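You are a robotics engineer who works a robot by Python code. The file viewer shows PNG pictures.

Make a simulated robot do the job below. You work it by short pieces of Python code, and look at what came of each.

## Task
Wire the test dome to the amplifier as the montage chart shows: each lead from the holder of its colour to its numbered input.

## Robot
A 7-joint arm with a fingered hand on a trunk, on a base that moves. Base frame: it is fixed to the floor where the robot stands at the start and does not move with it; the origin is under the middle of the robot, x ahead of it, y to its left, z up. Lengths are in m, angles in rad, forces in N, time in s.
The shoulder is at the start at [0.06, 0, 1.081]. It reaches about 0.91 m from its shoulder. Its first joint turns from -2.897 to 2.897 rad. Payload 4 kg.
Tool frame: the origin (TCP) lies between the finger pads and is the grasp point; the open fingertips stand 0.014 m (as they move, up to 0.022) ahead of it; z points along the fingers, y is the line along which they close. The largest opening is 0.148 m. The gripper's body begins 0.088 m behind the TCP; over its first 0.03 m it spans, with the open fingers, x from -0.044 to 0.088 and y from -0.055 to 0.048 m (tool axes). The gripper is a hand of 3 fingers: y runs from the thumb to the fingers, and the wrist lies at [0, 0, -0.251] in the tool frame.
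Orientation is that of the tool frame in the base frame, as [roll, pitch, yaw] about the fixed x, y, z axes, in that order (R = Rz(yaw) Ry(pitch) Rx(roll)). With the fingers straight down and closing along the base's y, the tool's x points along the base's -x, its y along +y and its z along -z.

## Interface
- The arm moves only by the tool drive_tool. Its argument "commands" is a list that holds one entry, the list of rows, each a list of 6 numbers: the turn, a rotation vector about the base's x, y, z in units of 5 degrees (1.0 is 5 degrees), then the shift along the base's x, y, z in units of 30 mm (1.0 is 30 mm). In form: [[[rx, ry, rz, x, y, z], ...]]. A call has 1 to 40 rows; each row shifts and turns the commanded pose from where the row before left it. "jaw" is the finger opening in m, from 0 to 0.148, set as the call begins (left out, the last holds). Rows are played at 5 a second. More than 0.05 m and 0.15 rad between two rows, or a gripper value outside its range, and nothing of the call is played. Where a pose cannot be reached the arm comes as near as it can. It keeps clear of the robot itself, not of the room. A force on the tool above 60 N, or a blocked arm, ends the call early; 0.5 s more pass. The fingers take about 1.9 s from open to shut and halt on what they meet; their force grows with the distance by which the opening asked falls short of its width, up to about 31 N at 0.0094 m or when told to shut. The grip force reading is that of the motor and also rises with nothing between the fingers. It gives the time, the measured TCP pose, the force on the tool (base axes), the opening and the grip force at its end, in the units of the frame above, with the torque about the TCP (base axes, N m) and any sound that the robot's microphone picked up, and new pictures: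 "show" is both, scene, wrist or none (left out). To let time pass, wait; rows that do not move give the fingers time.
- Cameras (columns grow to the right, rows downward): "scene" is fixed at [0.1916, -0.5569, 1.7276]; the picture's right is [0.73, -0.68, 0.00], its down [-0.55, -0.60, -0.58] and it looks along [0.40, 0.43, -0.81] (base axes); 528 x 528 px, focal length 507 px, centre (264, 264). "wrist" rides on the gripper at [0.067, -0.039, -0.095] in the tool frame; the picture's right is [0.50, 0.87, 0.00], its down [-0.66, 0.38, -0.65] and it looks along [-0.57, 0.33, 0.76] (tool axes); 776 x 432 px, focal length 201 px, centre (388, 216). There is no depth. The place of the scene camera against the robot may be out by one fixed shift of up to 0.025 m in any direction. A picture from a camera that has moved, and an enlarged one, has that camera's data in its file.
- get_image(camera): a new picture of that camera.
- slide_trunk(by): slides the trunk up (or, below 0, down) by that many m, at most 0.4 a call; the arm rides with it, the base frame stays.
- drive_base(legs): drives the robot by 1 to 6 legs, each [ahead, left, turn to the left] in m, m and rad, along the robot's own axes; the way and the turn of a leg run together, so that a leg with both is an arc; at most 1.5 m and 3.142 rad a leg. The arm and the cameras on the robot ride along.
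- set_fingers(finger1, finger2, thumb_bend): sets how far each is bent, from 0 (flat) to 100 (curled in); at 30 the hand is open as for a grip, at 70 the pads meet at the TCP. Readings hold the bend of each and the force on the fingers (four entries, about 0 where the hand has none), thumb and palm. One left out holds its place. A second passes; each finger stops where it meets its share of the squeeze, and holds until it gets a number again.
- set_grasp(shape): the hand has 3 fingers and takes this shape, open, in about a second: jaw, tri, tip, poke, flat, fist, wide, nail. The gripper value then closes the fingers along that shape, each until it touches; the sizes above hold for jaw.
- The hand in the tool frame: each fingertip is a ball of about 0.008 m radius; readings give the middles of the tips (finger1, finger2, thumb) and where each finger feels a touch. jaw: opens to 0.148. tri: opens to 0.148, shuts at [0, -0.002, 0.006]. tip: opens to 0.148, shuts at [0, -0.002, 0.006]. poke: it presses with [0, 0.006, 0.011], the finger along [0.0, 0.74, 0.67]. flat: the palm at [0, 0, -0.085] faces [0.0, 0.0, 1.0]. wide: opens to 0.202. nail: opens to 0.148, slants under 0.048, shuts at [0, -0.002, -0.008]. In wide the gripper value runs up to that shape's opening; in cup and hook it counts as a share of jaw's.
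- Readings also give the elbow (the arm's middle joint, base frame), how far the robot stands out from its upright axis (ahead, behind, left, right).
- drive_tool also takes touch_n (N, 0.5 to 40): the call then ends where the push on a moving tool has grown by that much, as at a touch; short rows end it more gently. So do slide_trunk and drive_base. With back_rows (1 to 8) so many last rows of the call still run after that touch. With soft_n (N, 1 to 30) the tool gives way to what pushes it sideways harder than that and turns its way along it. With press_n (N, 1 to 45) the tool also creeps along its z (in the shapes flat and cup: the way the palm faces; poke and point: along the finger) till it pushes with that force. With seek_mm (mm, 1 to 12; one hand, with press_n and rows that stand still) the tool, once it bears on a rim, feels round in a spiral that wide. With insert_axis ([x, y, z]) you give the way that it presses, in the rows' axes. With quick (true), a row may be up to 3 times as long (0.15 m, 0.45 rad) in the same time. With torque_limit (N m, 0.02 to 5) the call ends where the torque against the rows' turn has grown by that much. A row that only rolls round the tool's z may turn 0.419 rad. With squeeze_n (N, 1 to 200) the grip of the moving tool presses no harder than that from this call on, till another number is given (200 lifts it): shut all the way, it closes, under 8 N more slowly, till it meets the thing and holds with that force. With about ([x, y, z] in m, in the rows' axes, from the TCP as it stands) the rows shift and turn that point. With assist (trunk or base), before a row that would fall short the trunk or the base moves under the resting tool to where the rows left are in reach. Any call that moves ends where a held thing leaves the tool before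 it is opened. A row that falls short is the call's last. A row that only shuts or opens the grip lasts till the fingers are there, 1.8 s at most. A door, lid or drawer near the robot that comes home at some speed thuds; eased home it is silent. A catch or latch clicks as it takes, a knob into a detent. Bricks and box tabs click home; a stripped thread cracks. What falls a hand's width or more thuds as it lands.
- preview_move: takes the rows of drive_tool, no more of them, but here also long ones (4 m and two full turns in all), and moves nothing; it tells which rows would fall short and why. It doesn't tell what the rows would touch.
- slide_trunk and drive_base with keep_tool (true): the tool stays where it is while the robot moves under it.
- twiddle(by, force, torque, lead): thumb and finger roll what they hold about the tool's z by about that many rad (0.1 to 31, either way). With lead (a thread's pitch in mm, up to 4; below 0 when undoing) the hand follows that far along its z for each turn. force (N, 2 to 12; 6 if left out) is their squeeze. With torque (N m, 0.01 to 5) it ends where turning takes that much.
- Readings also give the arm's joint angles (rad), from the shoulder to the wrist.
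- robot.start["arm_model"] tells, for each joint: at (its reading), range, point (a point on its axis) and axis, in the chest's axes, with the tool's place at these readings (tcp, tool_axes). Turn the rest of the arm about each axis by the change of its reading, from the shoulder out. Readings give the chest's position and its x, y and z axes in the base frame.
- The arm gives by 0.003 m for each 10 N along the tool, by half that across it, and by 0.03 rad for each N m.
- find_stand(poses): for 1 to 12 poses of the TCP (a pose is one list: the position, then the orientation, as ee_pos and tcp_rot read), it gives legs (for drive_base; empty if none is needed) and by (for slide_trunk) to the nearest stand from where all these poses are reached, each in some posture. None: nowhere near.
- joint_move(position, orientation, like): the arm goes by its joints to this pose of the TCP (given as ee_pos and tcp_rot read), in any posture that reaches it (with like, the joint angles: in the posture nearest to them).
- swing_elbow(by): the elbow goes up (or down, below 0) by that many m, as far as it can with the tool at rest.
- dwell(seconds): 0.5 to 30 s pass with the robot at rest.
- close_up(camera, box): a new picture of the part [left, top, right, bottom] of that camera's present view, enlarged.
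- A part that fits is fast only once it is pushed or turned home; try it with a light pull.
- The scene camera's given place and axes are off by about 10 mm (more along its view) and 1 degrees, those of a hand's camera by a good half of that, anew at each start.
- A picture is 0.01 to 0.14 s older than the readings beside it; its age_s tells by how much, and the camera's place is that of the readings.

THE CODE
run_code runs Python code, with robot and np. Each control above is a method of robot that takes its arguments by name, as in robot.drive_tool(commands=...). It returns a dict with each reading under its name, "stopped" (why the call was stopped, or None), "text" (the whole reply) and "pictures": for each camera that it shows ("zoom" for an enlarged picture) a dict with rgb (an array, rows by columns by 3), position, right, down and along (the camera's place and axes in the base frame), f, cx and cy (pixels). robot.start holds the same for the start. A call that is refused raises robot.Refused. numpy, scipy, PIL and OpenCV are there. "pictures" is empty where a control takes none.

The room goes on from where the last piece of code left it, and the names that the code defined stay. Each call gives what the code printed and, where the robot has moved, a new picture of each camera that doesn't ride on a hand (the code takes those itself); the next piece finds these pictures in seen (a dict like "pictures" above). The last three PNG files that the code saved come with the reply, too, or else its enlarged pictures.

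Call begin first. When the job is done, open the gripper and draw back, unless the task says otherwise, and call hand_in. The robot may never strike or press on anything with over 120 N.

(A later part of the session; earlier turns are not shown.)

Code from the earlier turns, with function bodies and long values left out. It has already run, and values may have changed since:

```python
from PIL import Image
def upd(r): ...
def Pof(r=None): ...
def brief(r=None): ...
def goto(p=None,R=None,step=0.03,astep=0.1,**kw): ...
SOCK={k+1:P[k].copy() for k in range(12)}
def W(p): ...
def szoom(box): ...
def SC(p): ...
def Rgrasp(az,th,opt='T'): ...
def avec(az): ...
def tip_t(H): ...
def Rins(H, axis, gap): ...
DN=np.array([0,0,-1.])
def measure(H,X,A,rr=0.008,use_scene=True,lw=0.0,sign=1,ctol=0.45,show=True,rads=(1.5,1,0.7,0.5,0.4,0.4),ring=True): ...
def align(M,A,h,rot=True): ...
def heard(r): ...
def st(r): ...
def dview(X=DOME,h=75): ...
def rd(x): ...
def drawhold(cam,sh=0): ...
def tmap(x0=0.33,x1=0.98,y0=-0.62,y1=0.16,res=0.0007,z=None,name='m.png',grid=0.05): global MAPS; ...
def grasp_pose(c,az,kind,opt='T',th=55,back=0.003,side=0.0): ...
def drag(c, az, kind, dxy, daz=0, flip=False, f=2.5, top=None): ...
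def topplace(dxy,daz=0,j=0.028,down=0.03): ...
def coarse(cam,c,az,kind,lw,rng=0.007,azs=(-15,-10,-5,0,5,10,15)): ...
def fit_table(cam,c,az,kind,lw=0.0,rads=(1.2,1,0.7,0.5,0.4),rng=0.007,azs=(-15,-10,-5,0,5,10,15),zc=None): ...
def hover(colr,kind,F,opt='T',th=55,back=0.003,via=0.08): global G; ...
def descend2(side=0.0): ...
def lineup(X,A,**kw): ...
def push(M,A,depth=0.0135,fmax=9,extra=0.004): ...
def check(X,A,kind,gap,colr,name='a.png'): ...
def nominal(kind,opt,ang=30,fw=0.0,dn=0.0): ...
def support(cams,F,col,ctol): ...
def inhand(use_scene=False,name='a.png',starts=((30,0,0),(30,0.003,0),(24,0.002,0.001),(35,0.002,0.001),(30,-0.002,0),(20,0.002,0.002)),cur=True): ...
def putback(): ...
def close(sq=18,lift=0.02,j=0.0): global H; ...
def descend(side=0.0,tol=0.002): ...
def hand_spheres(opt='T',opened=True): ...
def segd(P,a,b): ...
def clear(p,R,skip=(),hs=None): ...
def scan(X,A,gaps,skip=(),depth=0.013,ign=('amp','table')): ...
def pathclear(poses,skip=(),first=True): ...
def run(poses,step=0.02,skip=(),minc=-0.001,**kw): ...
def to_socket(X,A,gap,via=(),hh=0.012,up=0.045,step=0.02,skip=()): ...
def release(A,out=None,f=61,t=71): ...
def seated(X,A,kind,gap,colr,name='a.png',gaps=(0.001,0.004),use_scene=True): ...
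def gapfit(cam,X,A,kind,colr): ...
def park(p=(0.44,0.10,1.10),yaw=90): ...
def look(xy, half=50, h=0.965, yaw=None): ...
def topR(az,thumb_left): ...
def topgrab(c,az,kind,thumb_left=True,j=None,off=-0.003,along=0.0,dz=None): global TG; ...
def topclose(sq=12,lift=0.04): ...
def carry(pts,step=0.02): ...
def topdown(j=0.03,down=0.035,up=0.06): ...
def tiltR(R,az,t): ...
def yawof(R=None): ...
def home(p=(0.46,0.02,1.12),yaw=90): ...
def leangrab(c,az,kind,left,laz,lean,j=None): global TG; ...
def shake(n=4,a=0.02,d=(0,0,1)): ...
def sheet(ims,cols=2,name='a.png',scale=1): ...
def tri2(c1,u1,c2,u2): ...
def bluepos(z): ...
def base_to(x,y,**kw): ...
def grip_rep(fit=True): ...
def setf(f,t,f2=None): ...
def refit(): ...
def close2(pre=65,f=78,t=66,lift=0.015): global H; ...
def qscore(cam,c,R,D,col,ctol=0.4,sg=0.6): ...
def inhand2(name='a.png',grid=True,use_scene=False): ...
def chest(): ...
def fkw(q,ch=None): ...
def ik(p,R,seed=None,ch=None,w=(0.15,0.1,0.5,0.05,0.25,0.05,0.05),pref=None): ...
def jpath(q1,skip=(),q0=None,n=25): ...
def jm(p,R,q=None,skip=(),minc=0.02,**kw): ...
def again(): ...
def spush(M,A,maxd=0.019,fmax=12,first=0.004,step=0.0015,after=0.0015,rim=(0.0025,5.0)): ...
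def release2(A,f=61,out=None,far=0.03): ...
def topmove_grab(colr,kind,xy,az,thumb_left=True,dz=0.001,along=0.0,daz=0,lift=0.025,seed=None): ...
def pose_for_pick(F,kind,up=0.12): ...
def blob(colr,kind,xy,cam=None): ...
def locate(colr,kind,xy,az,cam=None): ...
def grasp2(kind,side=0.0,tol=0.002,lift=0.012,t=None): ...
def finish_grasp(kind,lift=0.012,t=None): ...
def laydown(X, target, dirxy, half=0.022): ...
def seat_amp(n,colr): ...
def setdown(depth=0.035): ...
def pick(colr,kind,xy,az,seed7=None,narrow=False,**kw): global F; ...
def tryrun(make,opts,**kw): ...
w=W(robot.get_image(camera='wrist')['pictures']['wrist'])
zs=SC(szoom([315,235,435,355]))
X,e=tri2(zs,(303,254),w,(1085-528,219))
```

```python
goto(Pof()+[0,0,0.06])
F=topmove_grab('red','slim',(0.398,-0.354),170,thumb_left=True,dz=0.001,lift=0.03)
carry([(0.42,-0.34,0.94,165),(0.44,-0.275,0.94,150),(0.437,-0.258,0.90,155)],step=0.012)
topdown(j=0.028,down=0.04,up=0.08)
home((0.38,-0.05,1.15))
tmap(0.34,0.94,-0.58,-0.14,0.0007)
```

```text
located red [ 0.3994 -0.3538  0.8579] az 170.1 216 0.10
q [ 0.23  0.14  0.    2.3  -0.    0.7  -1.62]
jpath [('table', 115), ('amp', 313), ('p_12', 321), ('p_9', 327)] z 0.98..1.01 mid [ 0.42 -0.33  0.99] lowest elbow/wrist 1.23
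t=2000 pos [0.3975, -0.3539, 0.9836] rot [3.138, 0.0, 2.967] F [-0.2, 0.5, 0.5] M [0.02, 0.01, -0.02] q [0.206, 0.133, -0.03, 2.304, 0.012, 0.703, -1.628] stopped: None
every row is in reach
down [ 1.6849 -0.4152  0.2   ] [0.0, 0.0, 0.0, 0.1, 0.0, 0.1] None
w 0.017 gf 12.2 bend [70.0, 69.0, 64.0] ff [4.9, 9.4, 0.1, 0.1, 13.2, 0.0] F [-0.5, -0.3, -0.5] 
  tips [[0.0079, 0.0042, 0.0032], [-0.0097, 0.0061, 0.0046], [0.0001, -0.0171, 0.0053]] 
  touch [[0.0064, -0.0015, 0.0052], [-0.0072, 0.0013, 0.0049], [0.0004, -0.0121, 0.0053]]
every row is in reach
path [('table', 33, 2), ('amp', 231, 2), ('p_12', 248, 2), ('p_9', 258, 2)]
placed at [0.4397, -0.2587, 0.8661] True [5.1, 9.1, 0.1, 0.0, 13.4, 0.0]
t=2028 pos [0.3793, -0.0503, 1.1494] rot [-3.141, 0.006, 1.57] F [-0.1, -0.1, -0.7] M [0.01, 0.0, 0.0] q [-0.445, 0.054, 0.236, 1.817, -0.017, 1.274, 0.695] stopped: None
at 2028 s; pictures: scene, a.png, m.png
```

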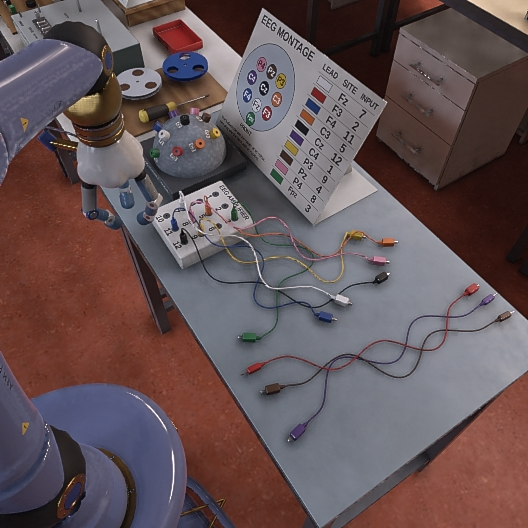

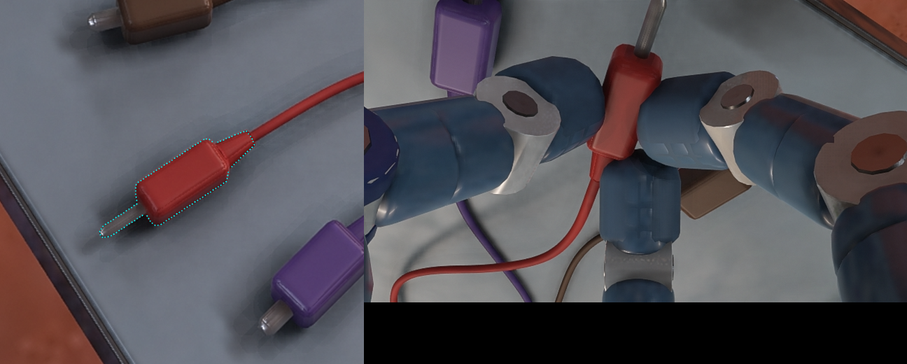

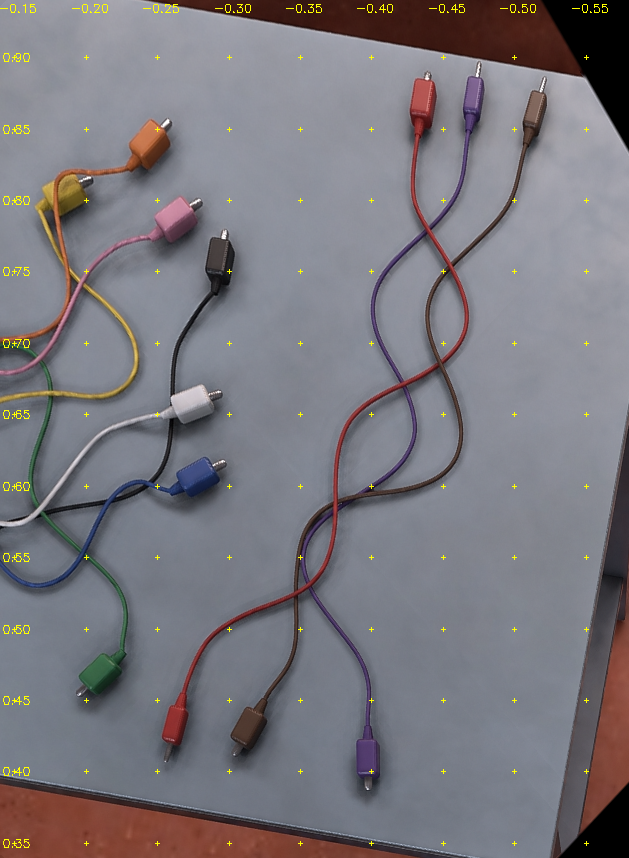

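```python
base_to(0.085,-0.28)
pick('brown','thick',(0.43,-0.314),150)
```

```text
base [0.0842, -0.2821, 0.01] None [0.4325, -0.0418, 1.1499]
located brown [ 0.4303 -0.3143  0.8595] az 150.8 162 0.09
q [0.32 0.78 0.02 1.58 0.17 1.72 0.16]
jpath [('table', 120), ('p_12', 191), ('p_9', 193), ('amp', 214)] z 0.99..1.15 mid [ 0.48 -0.19  1.06] lowest elbow/wrist 1.14
t=2031 pos [0.4551, -0.3289, 0.993] rot [-2.18, -0.003, 1.063] F [0.6, 0.5, 0.7] M [0.0, -0.03, 0.01] q [0.319, 0.778, 0.012, 1.587, 0.171, 1.724, 0.15] stopped: None
every row is in reach
t=2034 pos [0.4558, -0.3285, 0.8917] rot [-2.183, -0.003, 1.058] F [0.6, -0.1, 0.2] M [0.02, -0.02, -0.01] q [0.318, 0.991, 0.009, 1.548, 0.169, 1.552, 0.122] stopped: None
wrist [ 0.4292 -0.3165  0.8596] az 151.3 135 0.08 diff [-1.0549 -2.2219  0.08  ] cam-ee [-0.8959 -0.0997  1.9286]
touch dz -2.0 xy [-0.1834 -0.7689] [1.8, 1.4, 0.0, 0.0, 0.0, 0.0] [-0.4, 0.7, 3.0] [[0.0222, 0.0167, 0.0108], [-0.0225, 0.0167, 0.0109], None]
w 0.0142 gf 19.7 bend [68.0, 69.0, 68.0] ff [17.1, 16.5, 0.1, 0.0, 9.9, 0.0] F [-0.1, -0.9, 0.6] 
  tips [[0.0133, 0.0037, 0.005], [-0.0127, 0.004, 0.004], [-0.0005, -0.0074, 0.0015]] 
  touch [[0.0077, 0.0048, 0.0036], [-0.0067, 0.004, 0.0044], [-0.0003, -0.001, 0.0055]]
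w 0.0142 gf 19.6 bend [68.0, 69.0, 68.0] ff [18.7, 18.0, 0.0, 0.0, 8.7, 0.1] F [0.1, -0.1, -0.1] 
  tips [[0.0124, 0.0053, 0.0039], [-0.0127, 0.004, 0.004], [-0.0005, -0.0074, 0.0015]] 
  touch [[0.0077, 0.0042, 0.0039], [-0.0073, 0.0036, 0.0044], [-0.0001, -0.0019, 0.0044]]
inhand [0.8173 1.3013 6.2231] [ 0.0059 -0.5715  0.8206] fw 4.4 dn 4.6 ang 34.9 support 78 rms 0.08
  t=2043 bend [68.0, 69.0, 65.0] ff [10.2, 10.3, 0.6] w 0.005 contacts (along, below centre) mm [(-1.9, -0.4), (-2.0, -0.8), (4.5, -5.9)]
t=2043 pos [0.4321, -0.3178, 0.88] rot [-2.182, -0.002, 1.077] F [-0.5, 0.1, 0.0] M [0.01, 0.02, 0.0] q [0.307, 0.97, 0.01, 1.651, 0.164, 1.47, 0.108] stopped: None
at 2043 s; pictures: scene, a.png, b.png
```

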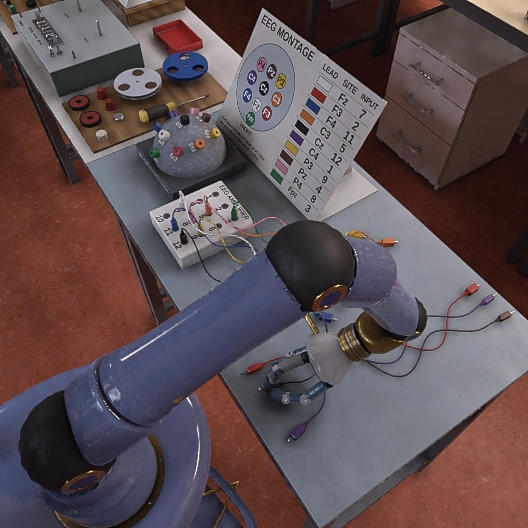

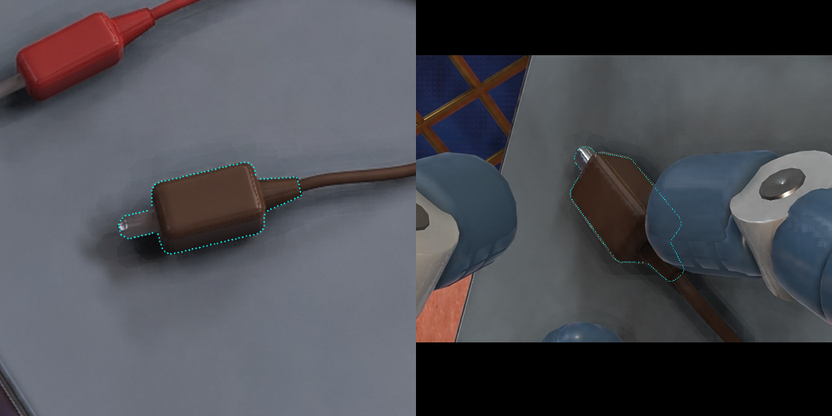

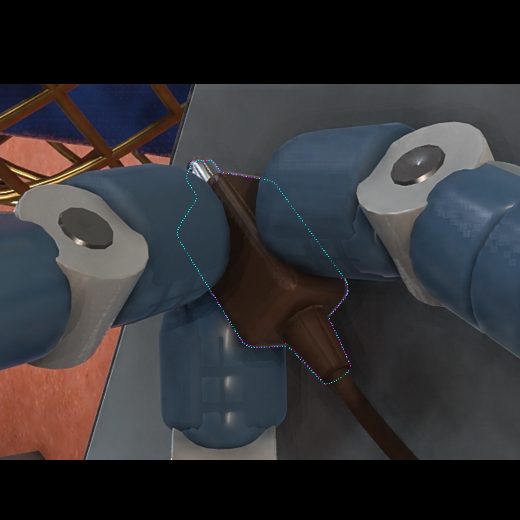

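```python
run([(np.array((0.42,-0.39,0.925)),Rgrasp(165,52)),(np.array((0.41,-0.49,0.935)),Rgrasp(180,48)),(np.array((0.47,-0.48,1.07)),Rgrasp(160,25))],step=0.02)
a=szoom([300,270,500,470])
run([(np.array((0.57,-0.41,1.16)),Rgrasp(95,15)),(np.array((0.65,-0.33,1.25)),Rgrasp(35,50))],step=0.02);brief();grip_rep(False)
sheet([a,szoom([380,260,528,408])],2,'a.png')
```

```text
every row is in reach
path [('table', 12, 0), ('amp', 274, 0), ('p_9', 287, 0), ('p_3', 289, 0)]
every row is in reach
path [('table', 207, 0), ('chart', 348, 1), ('p_3', 430, 1), ('amp', 442, 1)]
t=2055 pos [0.6494, -0.3318, 1.2511] rot [-2.275, 0.005, -0.96] F [0.9, 0.7, -0.1] M [0.0, 0.03, -0.02] q [0.246, 0.087, -0.218, 1.742, 0.916, 1.025, 1.702] stopped: None
  t=2055 bend [68.0, 69.0, 65.0] ff [10.1, 10.0, 0.5] w 0.0046 contacts (along, below centre) mm [(-2.7, 0.8), (-2.3, -0.3), (4.2, -6.2)]
at 2056 s; pictures: scene, a.png
```

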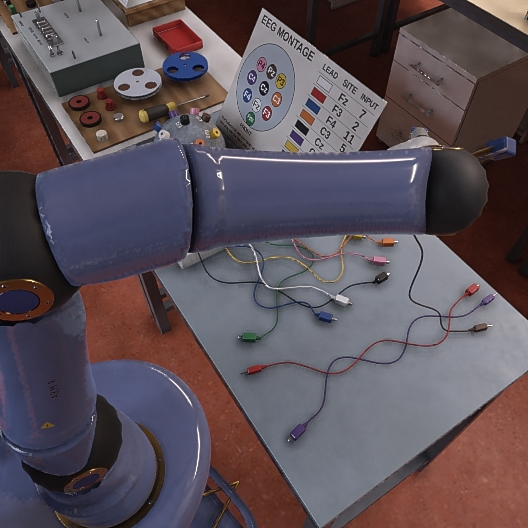

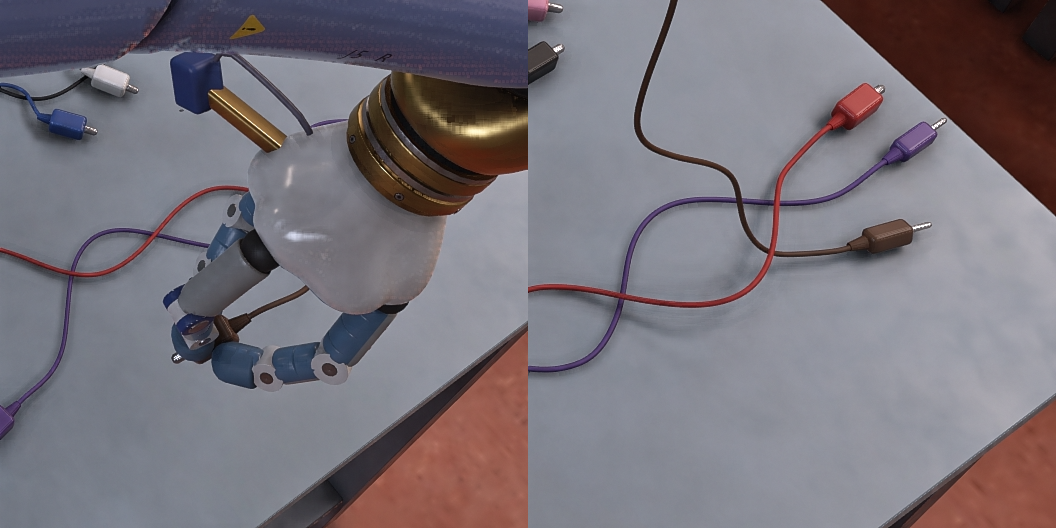

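```python
R=Rgrasp(30,60);ims=[]
for p in [(0.65,-0.34,1.32),(0.65,-0.34,1.37),(0.65,-0.34,1.43)]:
    run([(np.array(p),R)],step=0.01);ims.append(szoom([370,260,518,408]))
sheet(ims,3,'a.png');grip_rep(False);brief()
```

```text
every row is in reach
path [('chart', 353, 0), ('table', 385, 0), ('p_3', 437, 0), ('amp', 449, 0)]
every row is in reach
path [('chart', 382, 0), ('table', 450, 0), ('p_3', 485, 0), ('p_9', 501, 0)]
every row is in reach
path [('chart', 412, 0), ('table', 502, 0), ('p_3', 527, 0), ('p_9', 541, 0)]
  t=2063 bend [68.0, 69.0, 65.0] ff [10.2, 10.1, 0.5] w 0.0046 contacts (along, below centre) mm [(-2.5, 1.0), (-2.7, -0.2), (4.2, -6.3)]
t=2063 pos [0.6497, -0.3402, 1.4319] rot [-2.1, 0.001, -1.047] F [0.3, -0.4, 0.5] M [0.02, -0.03, -0.02] q [0.276, 0.047, -0.243, 1.339, 0.918, 1.22, 2.03] stopped: None
at 2063 s; pictures: scene, a.png
```

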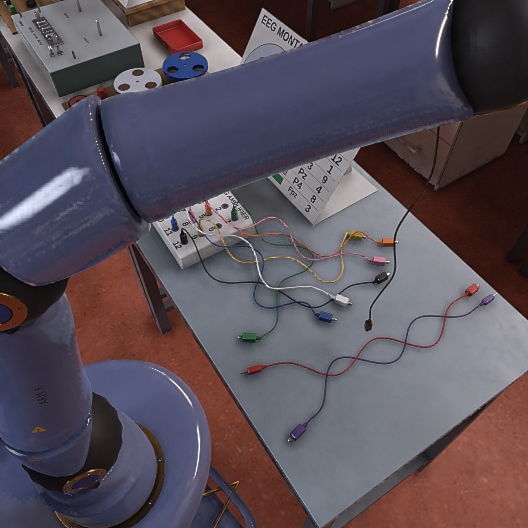

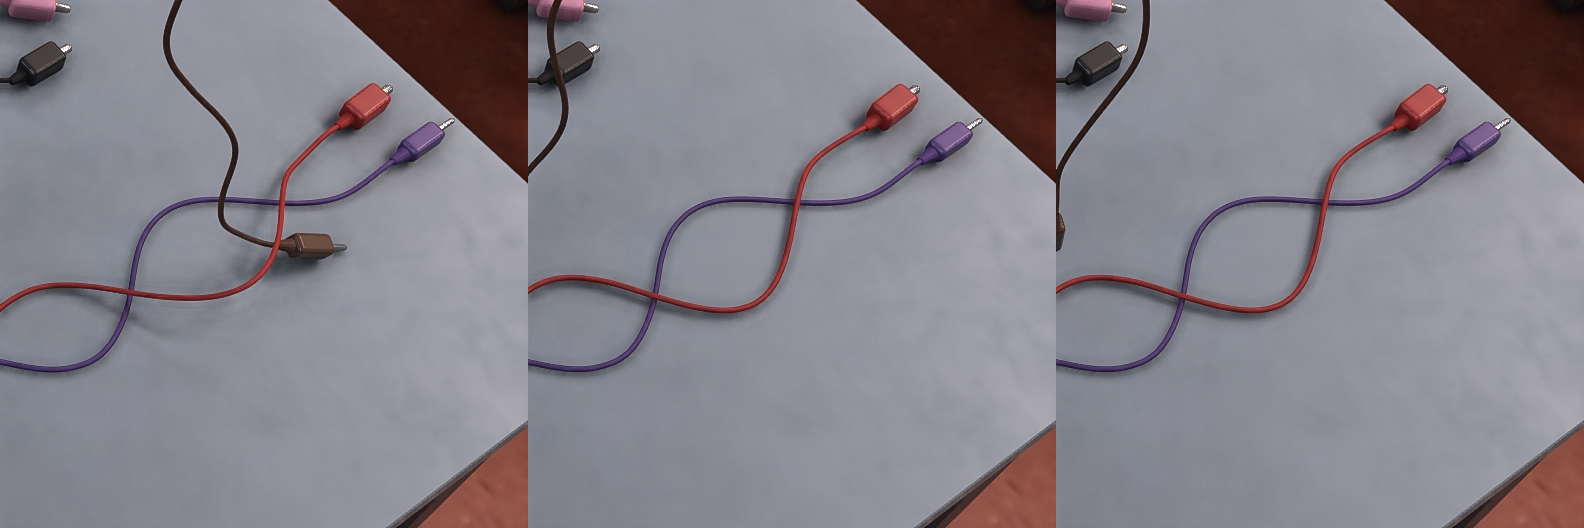

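```python
o=tryrun(lambda a,t:[(np.array((0.50,-0.45,1.43)),Rgrasp(a,t))],[(25,60),(35,55),(15,50)],step=0.01)
upd(robot.dwell(seconds=3));brief()
X=Pof()-0.04*avec(o[0])+[0,0,-0.512]
laydown(X,(0.43,-0.465),(0.99,-0.1),half=0.027)
pg,Rg=grasp_pose([0.82,-0.535,0],-15,'thick')
run([(np.array((0.68,-0.50,1.2)),Rgrasp(5,58)),(np.array((0.80,-0.525,1.02)),Rg),(np.array((0.835,-0.535,0.93)),Rg),(pg+[0,0,0.03],Rg)],step=0.02)
setdown()
home((0.42,-0.08,1.15),yaw=60)
tmap(0.34,0.94,-0.62,-0.14,0.0007)
```

```text
option (25, 60)
every row is in reach
path [('chart', 462, 0), ('table', 557, 0), ('p_3', 578, 0), ('p_9', 590, 0)]
t=2071 pos [0.4996, -0.4511, 1.4284] rot [-2.092, 0.0, -1.13] F [0.0, 0.3, 0.2] M [0.01, 0.05, -0.02] q [0.468, -0.136, -0.489, 1.527, 0.96, 1.499, 1.803] stopped: None
every row is in reach
path [('table', 538, 0), ('chart', 600, 0), ('p_12', 643, 0), ('p_9', 645, 0)]
every row is in reach
path [('table', 458, 2), ('chart', 531, 2), ('p_3', 583, 2), ('p_9', 584, 2)]
every row is in reach
path [('table', 29, 3), ('chart', 361, 2), ('amp', 432, 3), ('p_3', 446, 3)]
down [0.8188, -0.5358, 0.8667] False
t=2107 pos [0.4204, -0.0809, 1.1504] rot [-3.141, 0.002, 1.047] F [-0.3, 0.1, 0.2] M [0.02, -0.02, 0.01] q [-0.365, -0.044, 0.232, 1.923, 0.012, 1.265, 1.129] stopped: None
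at 2107 s; pictures: scene, m.png
```

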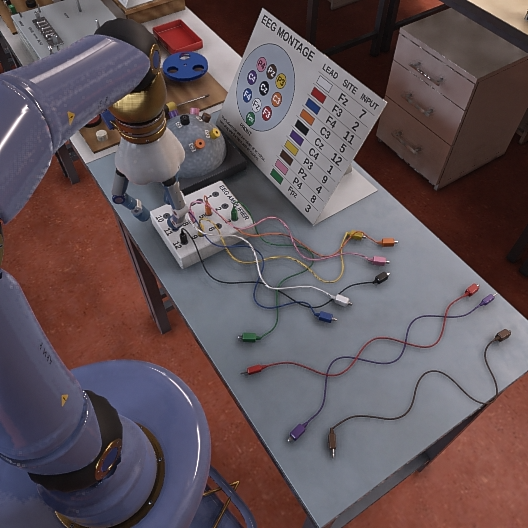

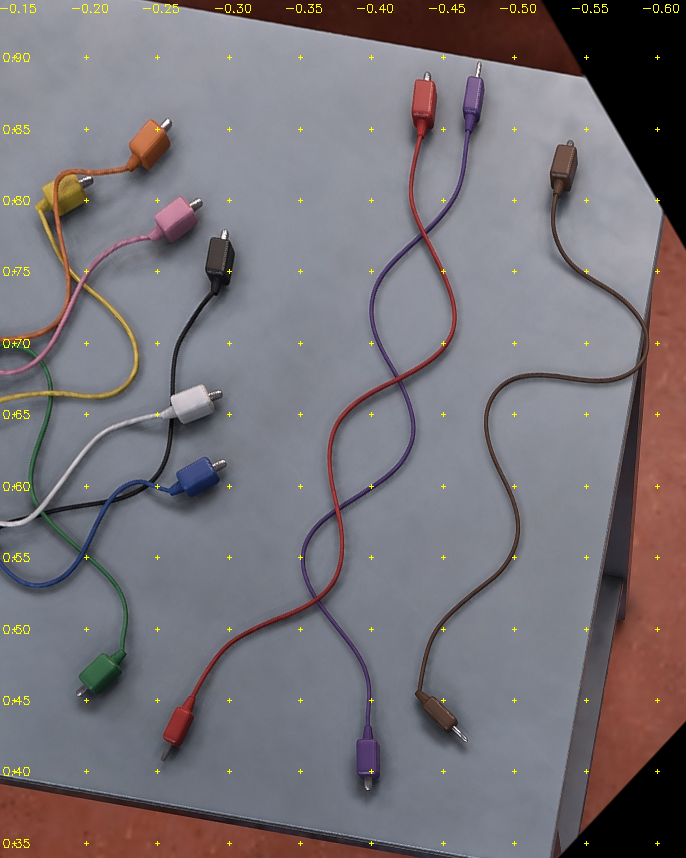

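```python
base_to(0.105,-0.17)
pick('red','slim',(0.433,-0.264),153)
scan(SOCK[2],DN,[-180,-165,-150,-135,-120,-105,-90,-60,-45,-30,0,30])
```

```text
base [0.1038, -0.1647, 0.019] None [0.4406, 0.0336, 1.1504]
located red [ 0.4318 -0.2644  0.8579] az 154.1 228 0.11
q [0.41 0.79 0.   1.56 0.04 1.75 0.04]
jpath [('table', 119), ('p_12', 160), ('p_9', 160), ('p_3', 178)] z 0.99..1.15 mid [ 0.5  -0.12  1.07] lowest elbow/wrist 1.14
t=2111 pos [0.4571, -0.2775, 0.9921] rot [-2.184, -0.004, 1.122] F [-0.6, 0.0, 1.0] M [-0.03, 0.01, 0.03] q [0.415, 0.791, 0.002, 1.56, 0.042, 1.751, 0.037] stopped: None
every row is in reach
t=2114 pos [0.4598, -0.2794, 0.8911] rot [-2.179, 0.001, 1.118] F [0.6, 0.2, -0.7] M [0.02, 0.03, 0.02] q [0.412, 1.005, -0.002, 1.511, 0.044, 1.587, 0.03] stopped: None
wrist [ 0.4331 -0.2655  0.8578] az 155.7 109 0.10 diff [ 1.2885 -1.1072 -0.1262] cam-ee [-0.9444  1.1614  1.446 ]
touch dz -1.1 xy [ 0.8961 -1.997 ] [0.7, 1.1, 0.0, 0.0, 0.0, 0.0] [0.3, -0.7, 2.4] [[0.0205, 0.0166, 0.0113], [-0.021, 0.0161, 0.011], None]
w 0.0096 gf 19.3 bend [69.0, 69.0, 69.0] ff [16.3, 16.2, 0.1, 0.1, 10.4, 0.0] F [-0.1, 0.6, -0.2] 
  tips [[0.011, 0.0025, 0.0036], [-0.0112, 0.0023, 0.0039], [-0.0004, -0.0035, 0.0015]] 
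  touch [[0.0062, 0.0033, 0.0048], [-0.0062, 0.003, 0.0046], [-0.0003, 0.0004, 0.0054]]
w 0.0095 gf 19.4 bend [69.0, 69.0, 69.0] ff [17.7, 17.6, 0.0, 0.1, 9.1, 0.1] F [0.1, 0.2, 0.2] 
  tips [[0.0112, 0.0037, 0.0043], [-0.0112, 0.0023, 0.0039], [-0.0004, -0.0035, 0.0015]] 
  touch [[0.0055, 0.0031, 0.0041], [-0.0059, 0.0032, 0.0034], [0.0005, 0.0004, 0.0047]]
inhand [1.6746 0.0107 6.2389] [-0.0034 -0.5738  0.819 ] fw 5.1 dn 3.6 ang 35.0 support 82 rms 0.09
  t=2123 bend [70.0, 70.0, 66.0] ff [11.4, 11.4, 0.4] w 0.0007 contacts (along, below centre) mm [(-2.7, -0.2), (-1.9, -0.1), (1.3, -3.4)]
t=2123 pos [0.4354, -0.2684, 0.8799] rot [-2.179, 0.0, 1.141] F [-0.5, -0.1, -0.4] M [0.0, 0.02, -0.01] q [0.401, 0.981, -0.002, 1.623, 0.035, 1.497, 0.021] stopped: None
-180 [('p_3', -1.6), ('p_5', 17.2), ('p_7', 52.9)] amp 5.3
-165 [('p_3', 2.3), ('p_5', 11.6), ('p_7', 46.5)] amp 5.3
-150 [('p_5', 6.5), ('p_3', 6.5), ('p_8', 42.3)] amp 5.3
-135 [('p_5', 1.3), ('p_3', 11.0), ('p_8', 36.0)] amp 5.3
-120 [('p_5', -3.9), ('p_3', 15.2), ('p_8', 32.4)] amp 5.3
-105 [('p_5', -7.2), ('p_3', 20.0), ('p_8', 30.4)] amp 5.3
-90 [('p_5', -1.2), ('p_3', 18.7), ('h_orange', 20.4)] amp 5.3
-60 [('p_3', 8.0), ('p_5', 9.5), ('h_orange', 13.1)] amp 5.3
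-45 [('p_3', 2.8), ('p_5', 3.8), ('p_7', 6.2)] amp 5.3
-30 [('p_5', -5.4), ('p_3', -2.3), ('p_7', 9.9)] amp 5.3
0 [('p_5', -6.9), ('p_3', 0.0), ('p_8', 6.0)] amp 5.3
30 [('p_3', 10.6), ('p_5', 11.5), ('p_9', 14.3)] amp 5.3
at 2123 s; pictures: scene, a.png, b.png
```

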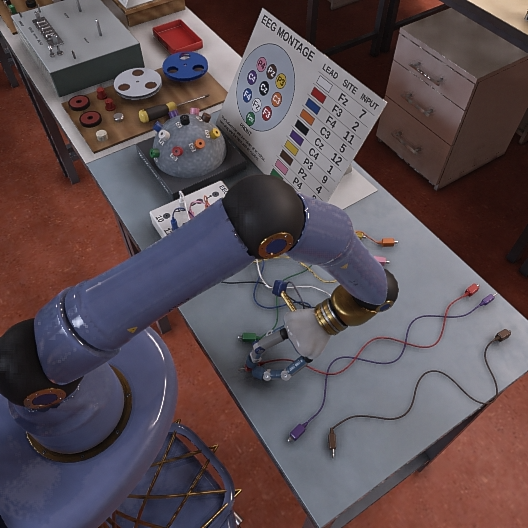

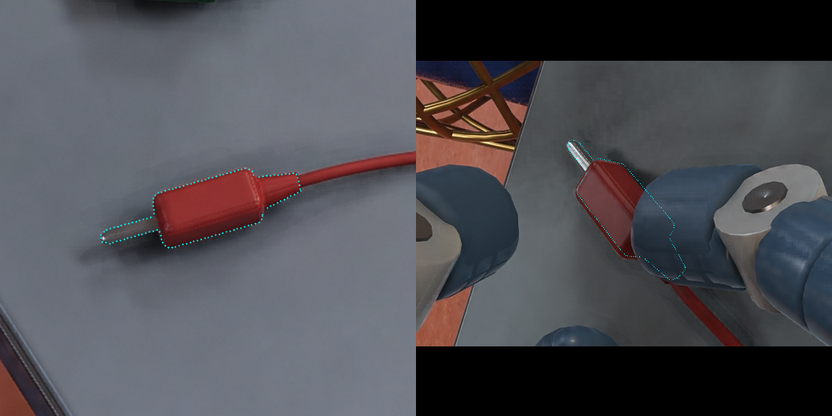

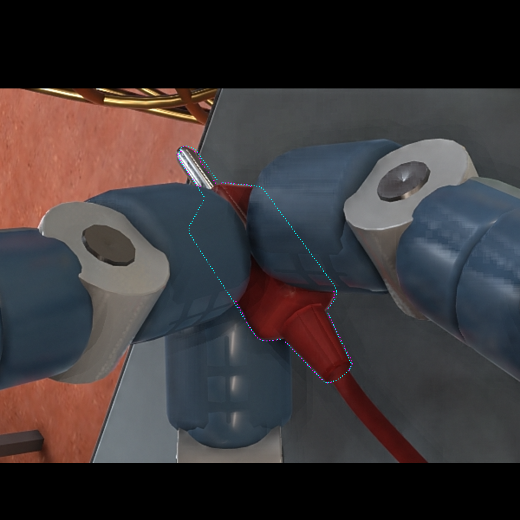

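```python
via=[(np.array((0.47,-0.27,1.0)),Rgrasp(150,45)),(np.array((0.56,-0.17,1.15)),Rgrasp(135,15)),(np.array((0.63,0.05,1.17)),Rgrasp(118,-25))]
to_socket(SOCK[2],DN,avec(-62),via=via,step=0.018)
M=lineup(SOCK[2],DN)
```

```text
path [('p_3', 14, 4), ('p_5', 18, 4), ('table', 19, 0), ('h_orange', 28, 4)]
every row is in reach
path [('table', 19, 0), ('p_3', 44, 3), ('p_5', 44, 3), ('p_7', 57, 3)]
F [0.1, 0.6, 0.0]
every row is in reach
path [('p_3', 14, 0), ('p_5', 18, 0), ('h_orange', 28, 0), ('p_7', 29, 0)]
t=2137 pos [0.627, 0.0483, 0.9406] rot [2.527, -0.005, 0.492] F [-0.5, 0.5, 0.3] M [0.01, -0.05, 0.0] q [-0.695, 0.775, 0.002, 1.555, -0.696, 1.077, 2.211] stopped: None
w 0.0006 gf 11.5 bend [70.0, 70.0, 66.0] ff [11.4, 11.4, 0.1, 0.0, 0.4, 0.1] F [-0.5, 0.5, 0.3] 
  tips [[0.011, 0.0015, 0.0041], [-0.0105, 0.0014, 0.0039], [-0.0001, -0.0089, 0.0005]] 
  touch [[0.0058, 0.0009, 0.0039], [-0.0058, 0.0008, 0.0043], [-0.0006, -0.0042, 0.0057]]
ring [(array([ 0.0537, -0.6653,  0.6334]), np.float32(96.31156)), (array([-0.0345, -0.2708, -0.2172]), np.float32(66.04859))] 
 h 11.1 lat [-0.6939 -3.4932  0.    ] tilt 2.5 inhand [0.4541 0.5149 8.1995] [ 0.0037 -0.6116  0.7911] n [109, 108] rms 0.10
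ring [(array([-0.5209, -0.0902,  0.1714]), np.float32(82.64361)), (array([-0.0345, -0.2708, -0.2172]), np.float32(57.476997))] 
 h 3.5 lat [-0.2221  0.1347  0.    ] tilt 0.5 inhand [-0.0652  0.8288  8.985 ] [ 0.0074 -0.615   0.7885] n [107, 110] rms 0.10
at 2138 s; pictures: scene, a.png
```

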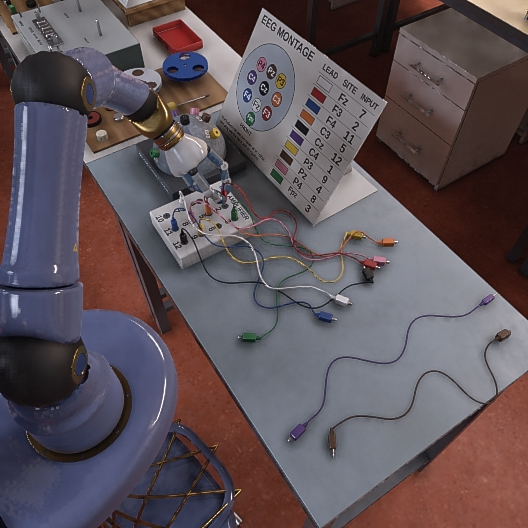

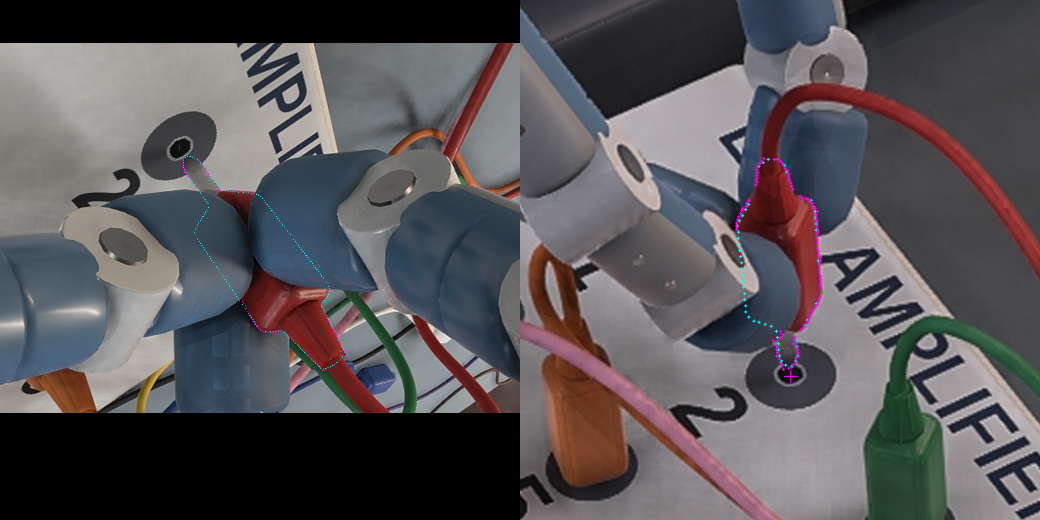

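```python
seat_amp(2,'red')
goto([0.52,0.06,1.13]);home((0.44,0.04,1.15))
tmap(0.34,0.94,-0.62,0.14,0.0007)
```

```text
d 2.3 fa 1.1 fl 0.3 [11.3, 11.8, 0.4] [] 
d 3.9 fa 2.3 fl 0.5 [11.9, 11.9, 0.5] [] 
d 4.8 fa 3.1 fl 0.4 [12.1, 12.0, 0.4] [] 
d 7.2 fa 2.5 fl 0.5 [11.9, 12.1, 0.7] [] 
d 7.2 fa 4.3 fl 0.6 [12.1, 12.3, 0.5] [] 
d 8.9 fa 5.6 fl 0.3 [12.3, 12.5, 0.4] [] 
d 9.7 fa 7.2 fl 0.9 [12.4, 13.1, 0.3] [] 
d 12.2 fa 6.5 fl 0.7 [12.9, 12.4, 0.2] [] 
d 13.0 fa 5.8 fl 0.8 [12.5, 12.7, 0.3] ['heard: snap'] 
after d 14.1 fa 8.2 []
unloaded 7.8 -> [0.04, 1.77, 1.9] []
[0.0, 0.1, 0.0, 0.0, 0.1, 0.0] [0.5, 0.7, -0.8] [] [0.0006, -0.013, 0.001]
[-0.2, -0.5, 1.0] None []
[0.6, -0.1, 0.0] None []
red gap -0.4 score 0.61
t=2162 pos [0.4388, 0.0405, 1.1501] rot [-3.136, 0.002, 1.569] F [0.3, 0.6, 0.5] M [0.0, 0.01, 0.01] q [-0.517, -0.031, 0.101, 1.908, 0.003, 1.269, 0.63] stopped: None
at 2162 s; pictures: scene, a.png, m.png
```

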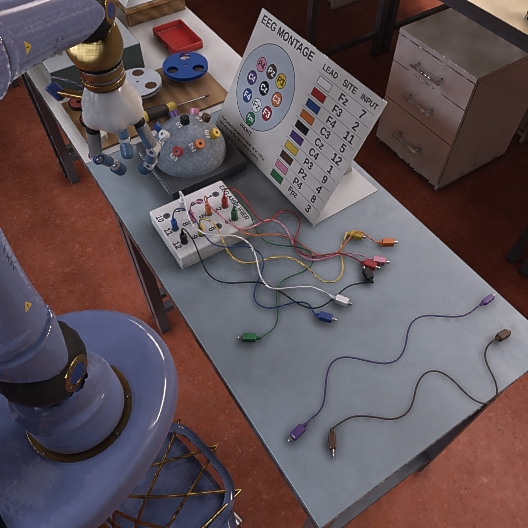

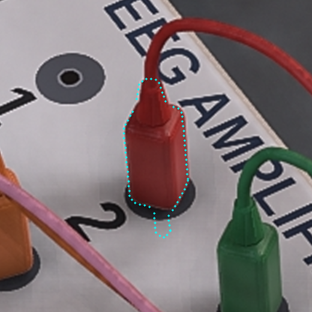

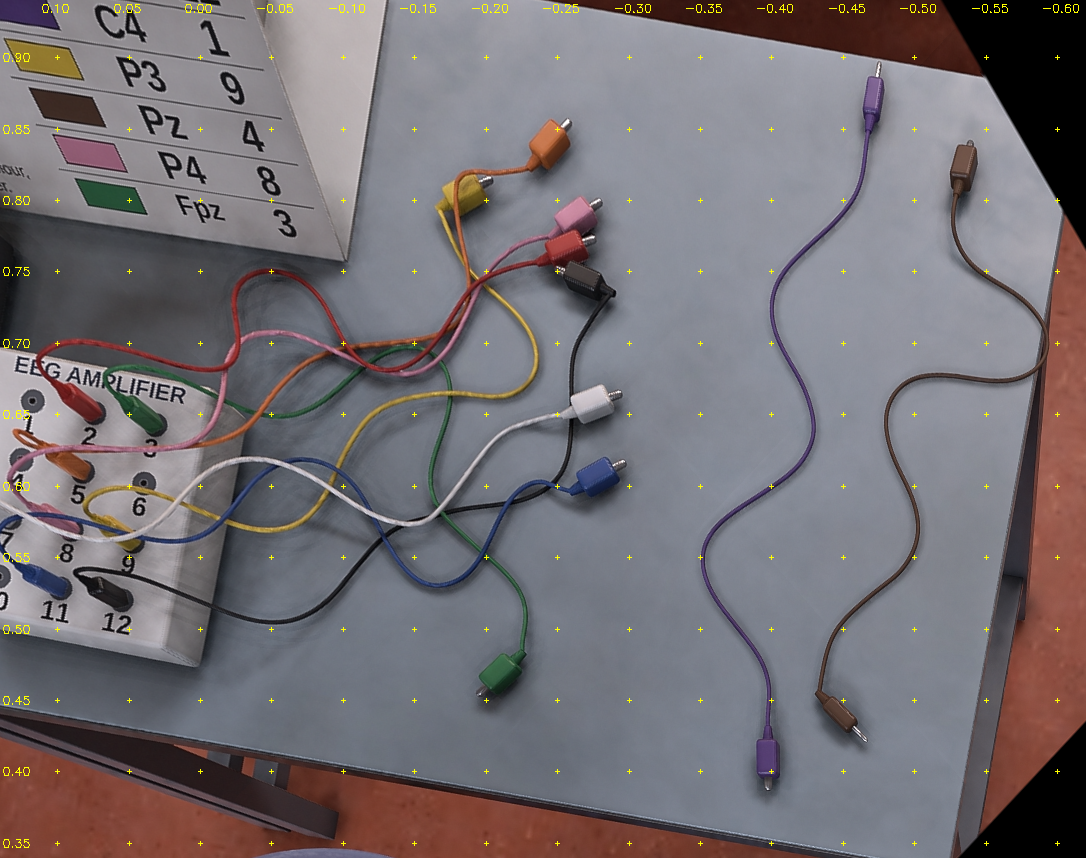

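```python
base_to(0.095,-0.24)
pick('brown','slim',(0.44,-0.449),-135)
scan(SOCK[4],DN,[-180,-165,-150,-135,-120,-105,-90,-75,-60,-45,-30,0,30])
```

```text
base [0.0938, -0.2417, 0.012] None [0.4307, -0.0365, 1.1507]
located brown [ 0.4406 -0.4478  0.8579] az -134.0 218 0.12
q [ 0.05  0.64 -0.07  1.87 -0.67  1.39 -0.51]
jpath [('table', 119), ('p_12', 191), ('p_9', 194), ('p_11', 215)] z 0.99..1.15 mid [ 0.5  -0.23  1.06] lowest elbow/wrist 1.14
t=2166 pos [0.4607, -0.4257, 0.9924] rot [-2.18, -0.007, 2.372] F [1.3, -0.1, 0.1] M [0.01, 0.02, -0.01] q [0.044, 0.642, -0.073, 1.866, -0.667, 1.395, -0.518] stopped: None
every row is in reach
t=2168 pos [0.4592, -0.4255, 0.8903] rot [-2.183, 0.002, 2.373] F [0.2, -0.1, -0.3] M [0.0, 0.01, 0.0] q [0.038, 0.88, -0.079, 1.836, -0.682, 1.223, -0.382] stopped: None
wrist [ 0.4407 -0.4523  0.8581] az -134.8 147 0.08 diff [ 0.0774 -4.5953  0.1751] cam-ee [ 0.0117 -3.0466  1.1748]
touch dz -1.5 xy [2.1508 2.9039] [1.4, 1.1, 0.1, 0.1, 0.1, 0.0] [0.4, 0.8, 2.4] [[0.0204, 0.0164, 0.0109], [-0.0208, 0.0164, 0.0109], None]
w 0.0088 gf 15.9 bend [69.0, 69.0, 69.0] ff [13.1, 13.3, 0.0, 0.0, 8.8, 0.0] F [0.8, -0.7, -0.2] 
  tips [[0.0108, 0.0029, 0.0056], [-0.0109, 0.0032, 0.005], [-0.0008, -0.0048, 0.002]] 
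  touch [[0.0055, 0.0033, 0.0054], [-0.0051, 0.0035, 0.0047], [0.0001, 0.0, 0.005]]
w 0.0088 gf 16.2 bend [69.0, 69.0, 69.0] ff [13.1, 13.3, 0.0, 0.1, 8.6, 0.1] F [-0.1, -0.6, 0.0] 
  tips [[0.0108, 0.0029, 0.0056], [-0.0109, 0.0032, 0.005], [-0.0008, -0.0048, 0.002]] 
  touch [[0.0055, 0.0031, 0.0053], [-0.0058, 0.0022, 0.005], [0.0001, 0.0003, 0.0046]]
inhand [-0.9971 -0.4251 10.9234] [ 0.0091 -0.5837  0.8119] fw 9.1 dn 6.0 ang 35.7 support 104 rms 0.08
  t=2179 bend [70.0, 70.0, 67.0] ff [10.6, 10.6, 3.6] w 0.0002 contacts (along, below centre) mm [(-5.3, -3.4), (-6.3, -4.2), (-2.4, -6.3)]
t=2179 pos [0.4455, -0.4481, 0.8797] rot [-2.185, 0.001, 2.363] F [0.2, -0.2, 0.0] M [0.01, 0.0, 0.0] q [0.07, 0.888, -0.105, 1.871, -0.71, 1.164, -0.379] stopped: None
-180 [('p_5', -2.4), ('p_7', 18.6), ('p_2', 19.5)] amp 9.3
-165 [('p_5', 3.2), ('p_7', 14.0), ('p_2', 14.1)] amp 9.3
-150 [('p_5', 8.5), ('p_7', 9.9), ('p_2', 11.8)] amp 9.3
-135 [('p_7', 6.1), ('h_orange', 12.0), ('p_5', 13.1)] amp 9.3
-120 [('p_7', -0.0), ('h_orange', 16.1), ('p_2', 17.5)] amp 9.3
-105 [('p_7', -2.3), ('h_orange', 3.9), ('h_red', 12.2)] amp 9.3
-90 [('h_orange', -2.6), ('p_7', 0.0), ('dome', 1.2)] amp 9.3
-75 [('dome', 2.0), ('p_7', 5.3), ('h_red', 5.9)] amp 9.3
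-60 [('h_red', 8.2), ('p_7', 9.5), ('p_5', 12.0)] amp 9.3
-45 [('p_7', 7.4), ('p_5', 8.1), ('p_8', 14.4)] amp 9.3
-30 [('p_7', -1.9), ('p_5', 1.9), ('p_8', 17.9)] amp 9.3
0 [('p_7', -9.2), ('p_5', 1.6), ('p_11', 18.1)] amp 9.3
30 [('p_8', -6.2), ('p_7', 8.4), ('p_11', 11.3)] amp 9.3
at 2179 s; pictures: scene, a.png, b.png
```

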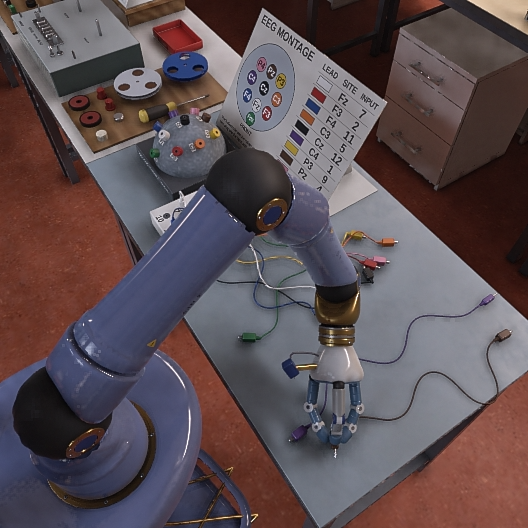

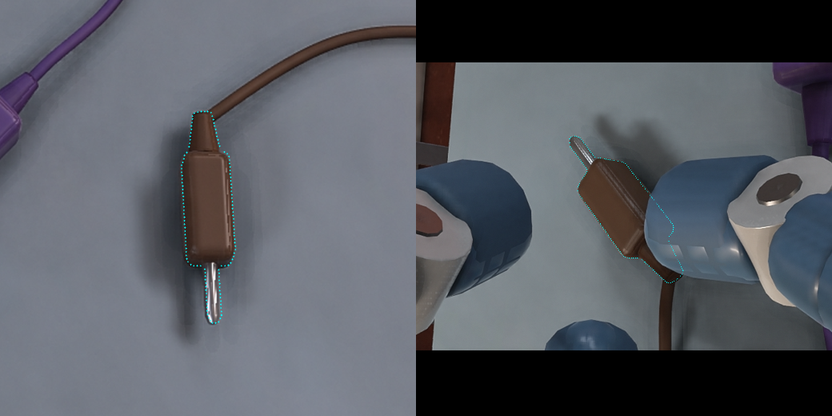

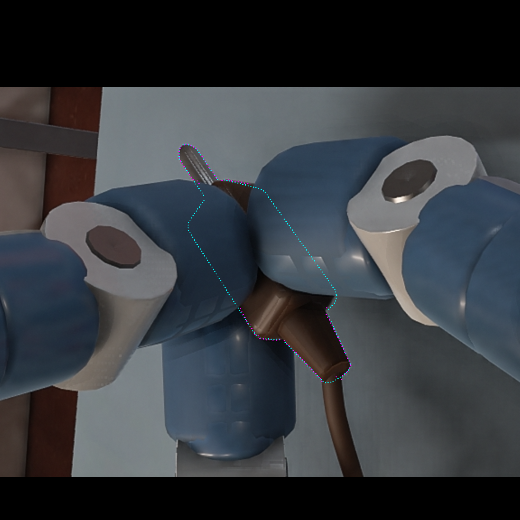

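```python
r=upd(robot.set_fingers(thumb_bend=66));print(r['fingertips']);inhand2(name='b.png',grid=False)
o=tryrun(lambda a,t:[(np.array((0.48,-0.45,0.97)),Rgrasp(210,45)),(np.array((0.58,-0.46,1.10)),Rgrasp(130,20)),(np.array((0.69,-0.47,1.24)),Rgrasp(40,40)),(np.array((0.79,-0.50,1.34)),Rgrasp(a,t)),(np.array((0.79,-0.50,1.44)),Rgrasp(a,t)),(np.array((0.62,-0.38,1.44)),Rgrasp(a+15,t-8)),(np.array((0.49,-0.29,1.43)),Rgrasp(50,50))],[(0,70),(10,70),(-10,72)],step=0.016)
upd(robot.dwell(seconds=4));grip_rep(False);brief()
w=W(robot.get_image(camera='wrist')['pictures']['wrist']);zs=SC(szoom([225,310,345,430]))
sheet([zs,w],2,'a.png')
```

```text
[[0.011, 0.0006, 0.004], [-0.0111, -0.0001, 0.0039], [0.0005, -0.0182, 0.0013]]
inhand [-0.2    -1.687   9.7344] [ 0.0185 -0.6083  0.7935] fw 8.7 dn 4.6 ang 37.5 support 130 rms 0.09
  t=2180 bend [70.0, 70.0, 61.0] ff [10.7, 10.7, 0.0] w 0.0061 contacts (along, below centre) mm [(-5.5, -1.8), (-5.2, -2.1), None]
option (0, 70)
every row is in reach
path [('table', 16, 0), ('chart', 263, 0), ('amp', 272, 0), ('p_3', 278, 0)]
  t=2206 bend [71.0, 70.0, 61.0] ff [10.6, 10.7, 0.1] w 0.0058 contacts (along, below centre) mm [(-6.3, -3.3), (-5.7, -2.7), None]
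t=2206 pos [0.4915, -0.2897, 1.4291] rot [-2.272, 0.004, -0.698] F [-0.2, 0.0, 0.1] M [-0.03, -0.01, 0.0] q [0.267, -0.147, -0.405, 1.417, 0.827, 1.738, 1.812] stopped: None
at 2207 s; pictures: scene, b.png, a.png
```

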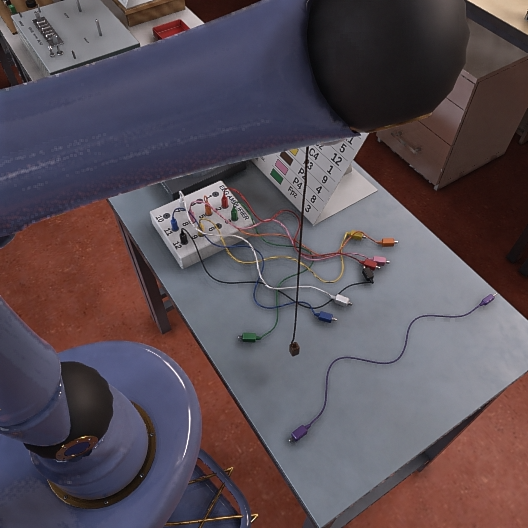

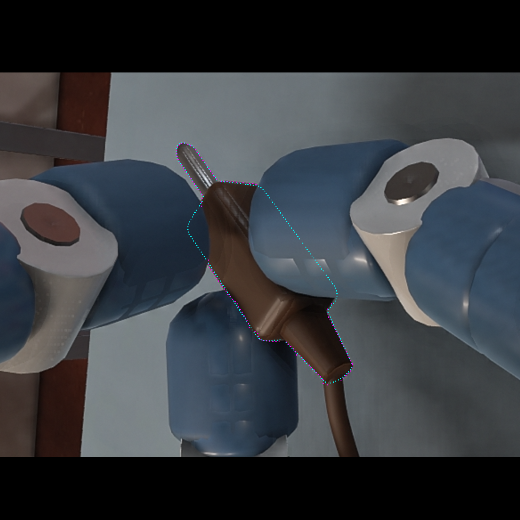

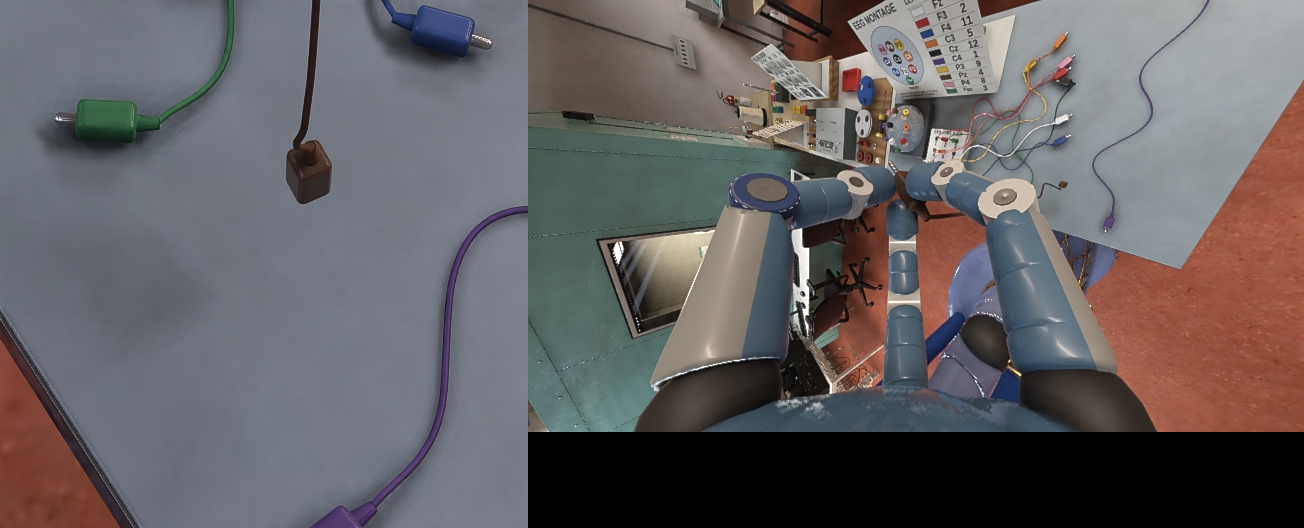

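```python
X,e=tri2(zs,(308,173),w,(1062-528,185));print(X,e,X-Pof())
laydown(X,(0.452,-0.29),(0.35,0.94))
run([(np.array((0.54,-0.11,1.22)),Rgrasp(70,30)),(np.array((0.575,0.0,1.11)),Rgrasp(105,-5)),(np.array((0.595,0.08,1.04)),Rgrasp(125,-33))],step=0.02)
r=upd(robot.set_fingers(thumb_bend=67));print(r['fingertips']);inhand2(name='b.png',grid=False)
scan(SOCK[4],DN,[-150,-65,-60,-55,-50]);brief()
```

```text
[ 0.4932 -0.3051  0.9149] [np.float64(0.0014025357846250135), np.float64(0.0014025357846251273)] [ 0.0017 -0.0154 -0.5142]
every row is in reach
path [('chart', 535, 0), ('table', 536, 0), ('p_12', 559, 0), ('p_9', 560, 0)]
every row is in reach
path [('p_12', 435, 2), ('p_9', 437, 2), ('p_3', 452, 2), ('table', 456, 2)]
every row is in reach
path [('p_5', 91, 2), ('p_7', 95, 2), ('p_8', 98, 2), ('p_2', 99, 2)]
[[0.0114, -0.002, 0.0025], [-0.0116, 0.0001, 0.0039], [0.0, -0.014, 0.0072]]
inhand [-0.5249 -1.0234 10.5334] [ 0.062  -0.5719  0.818 ] fw 9.2 dn 5.1 ang 35.1 support 114 rms 0.08
  t=2225 bend [71.0, 70.0, 68.0] ff [10.4, 10.4, 1.3] w 0.0023 contacts (along, below centre) mm [(-5.8, -4.8), (-6.2, -2.8), (3.8, -6.0)]
-150 [('p_5', 6.7), ('p_2', 9.6), ('p_7', 9.8)] amp 9.4
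-65 [('h_red', 1.2), ('dome', 4.0), ('h_white', 9.7)] amp 9.4
-60 [('h_red', 3.0), ('dome', 9.2), ('h_white', 9.2)] amp 9.4
-55 [('h_red', 7.8), ('p_5', 10.7), ('h_white', 12.1)] amp 9.4
-50 [('p_5', 9.5), ('p_7', 11.2), ('h_red', 14.6)] amp 9.4
t=2225 pos [0.5941, 0.0791, 1.0386] rot [2.57, -0.004, 0.608] F [0.5, -0.5, 0.9] M [0.0, -0.03, 0.0] q [-0.731, 0.738, 0.209, 1.271, -0.696, 1.393, 2.094] stopped: None
at 2225 s; pictures: scene, b.png
```

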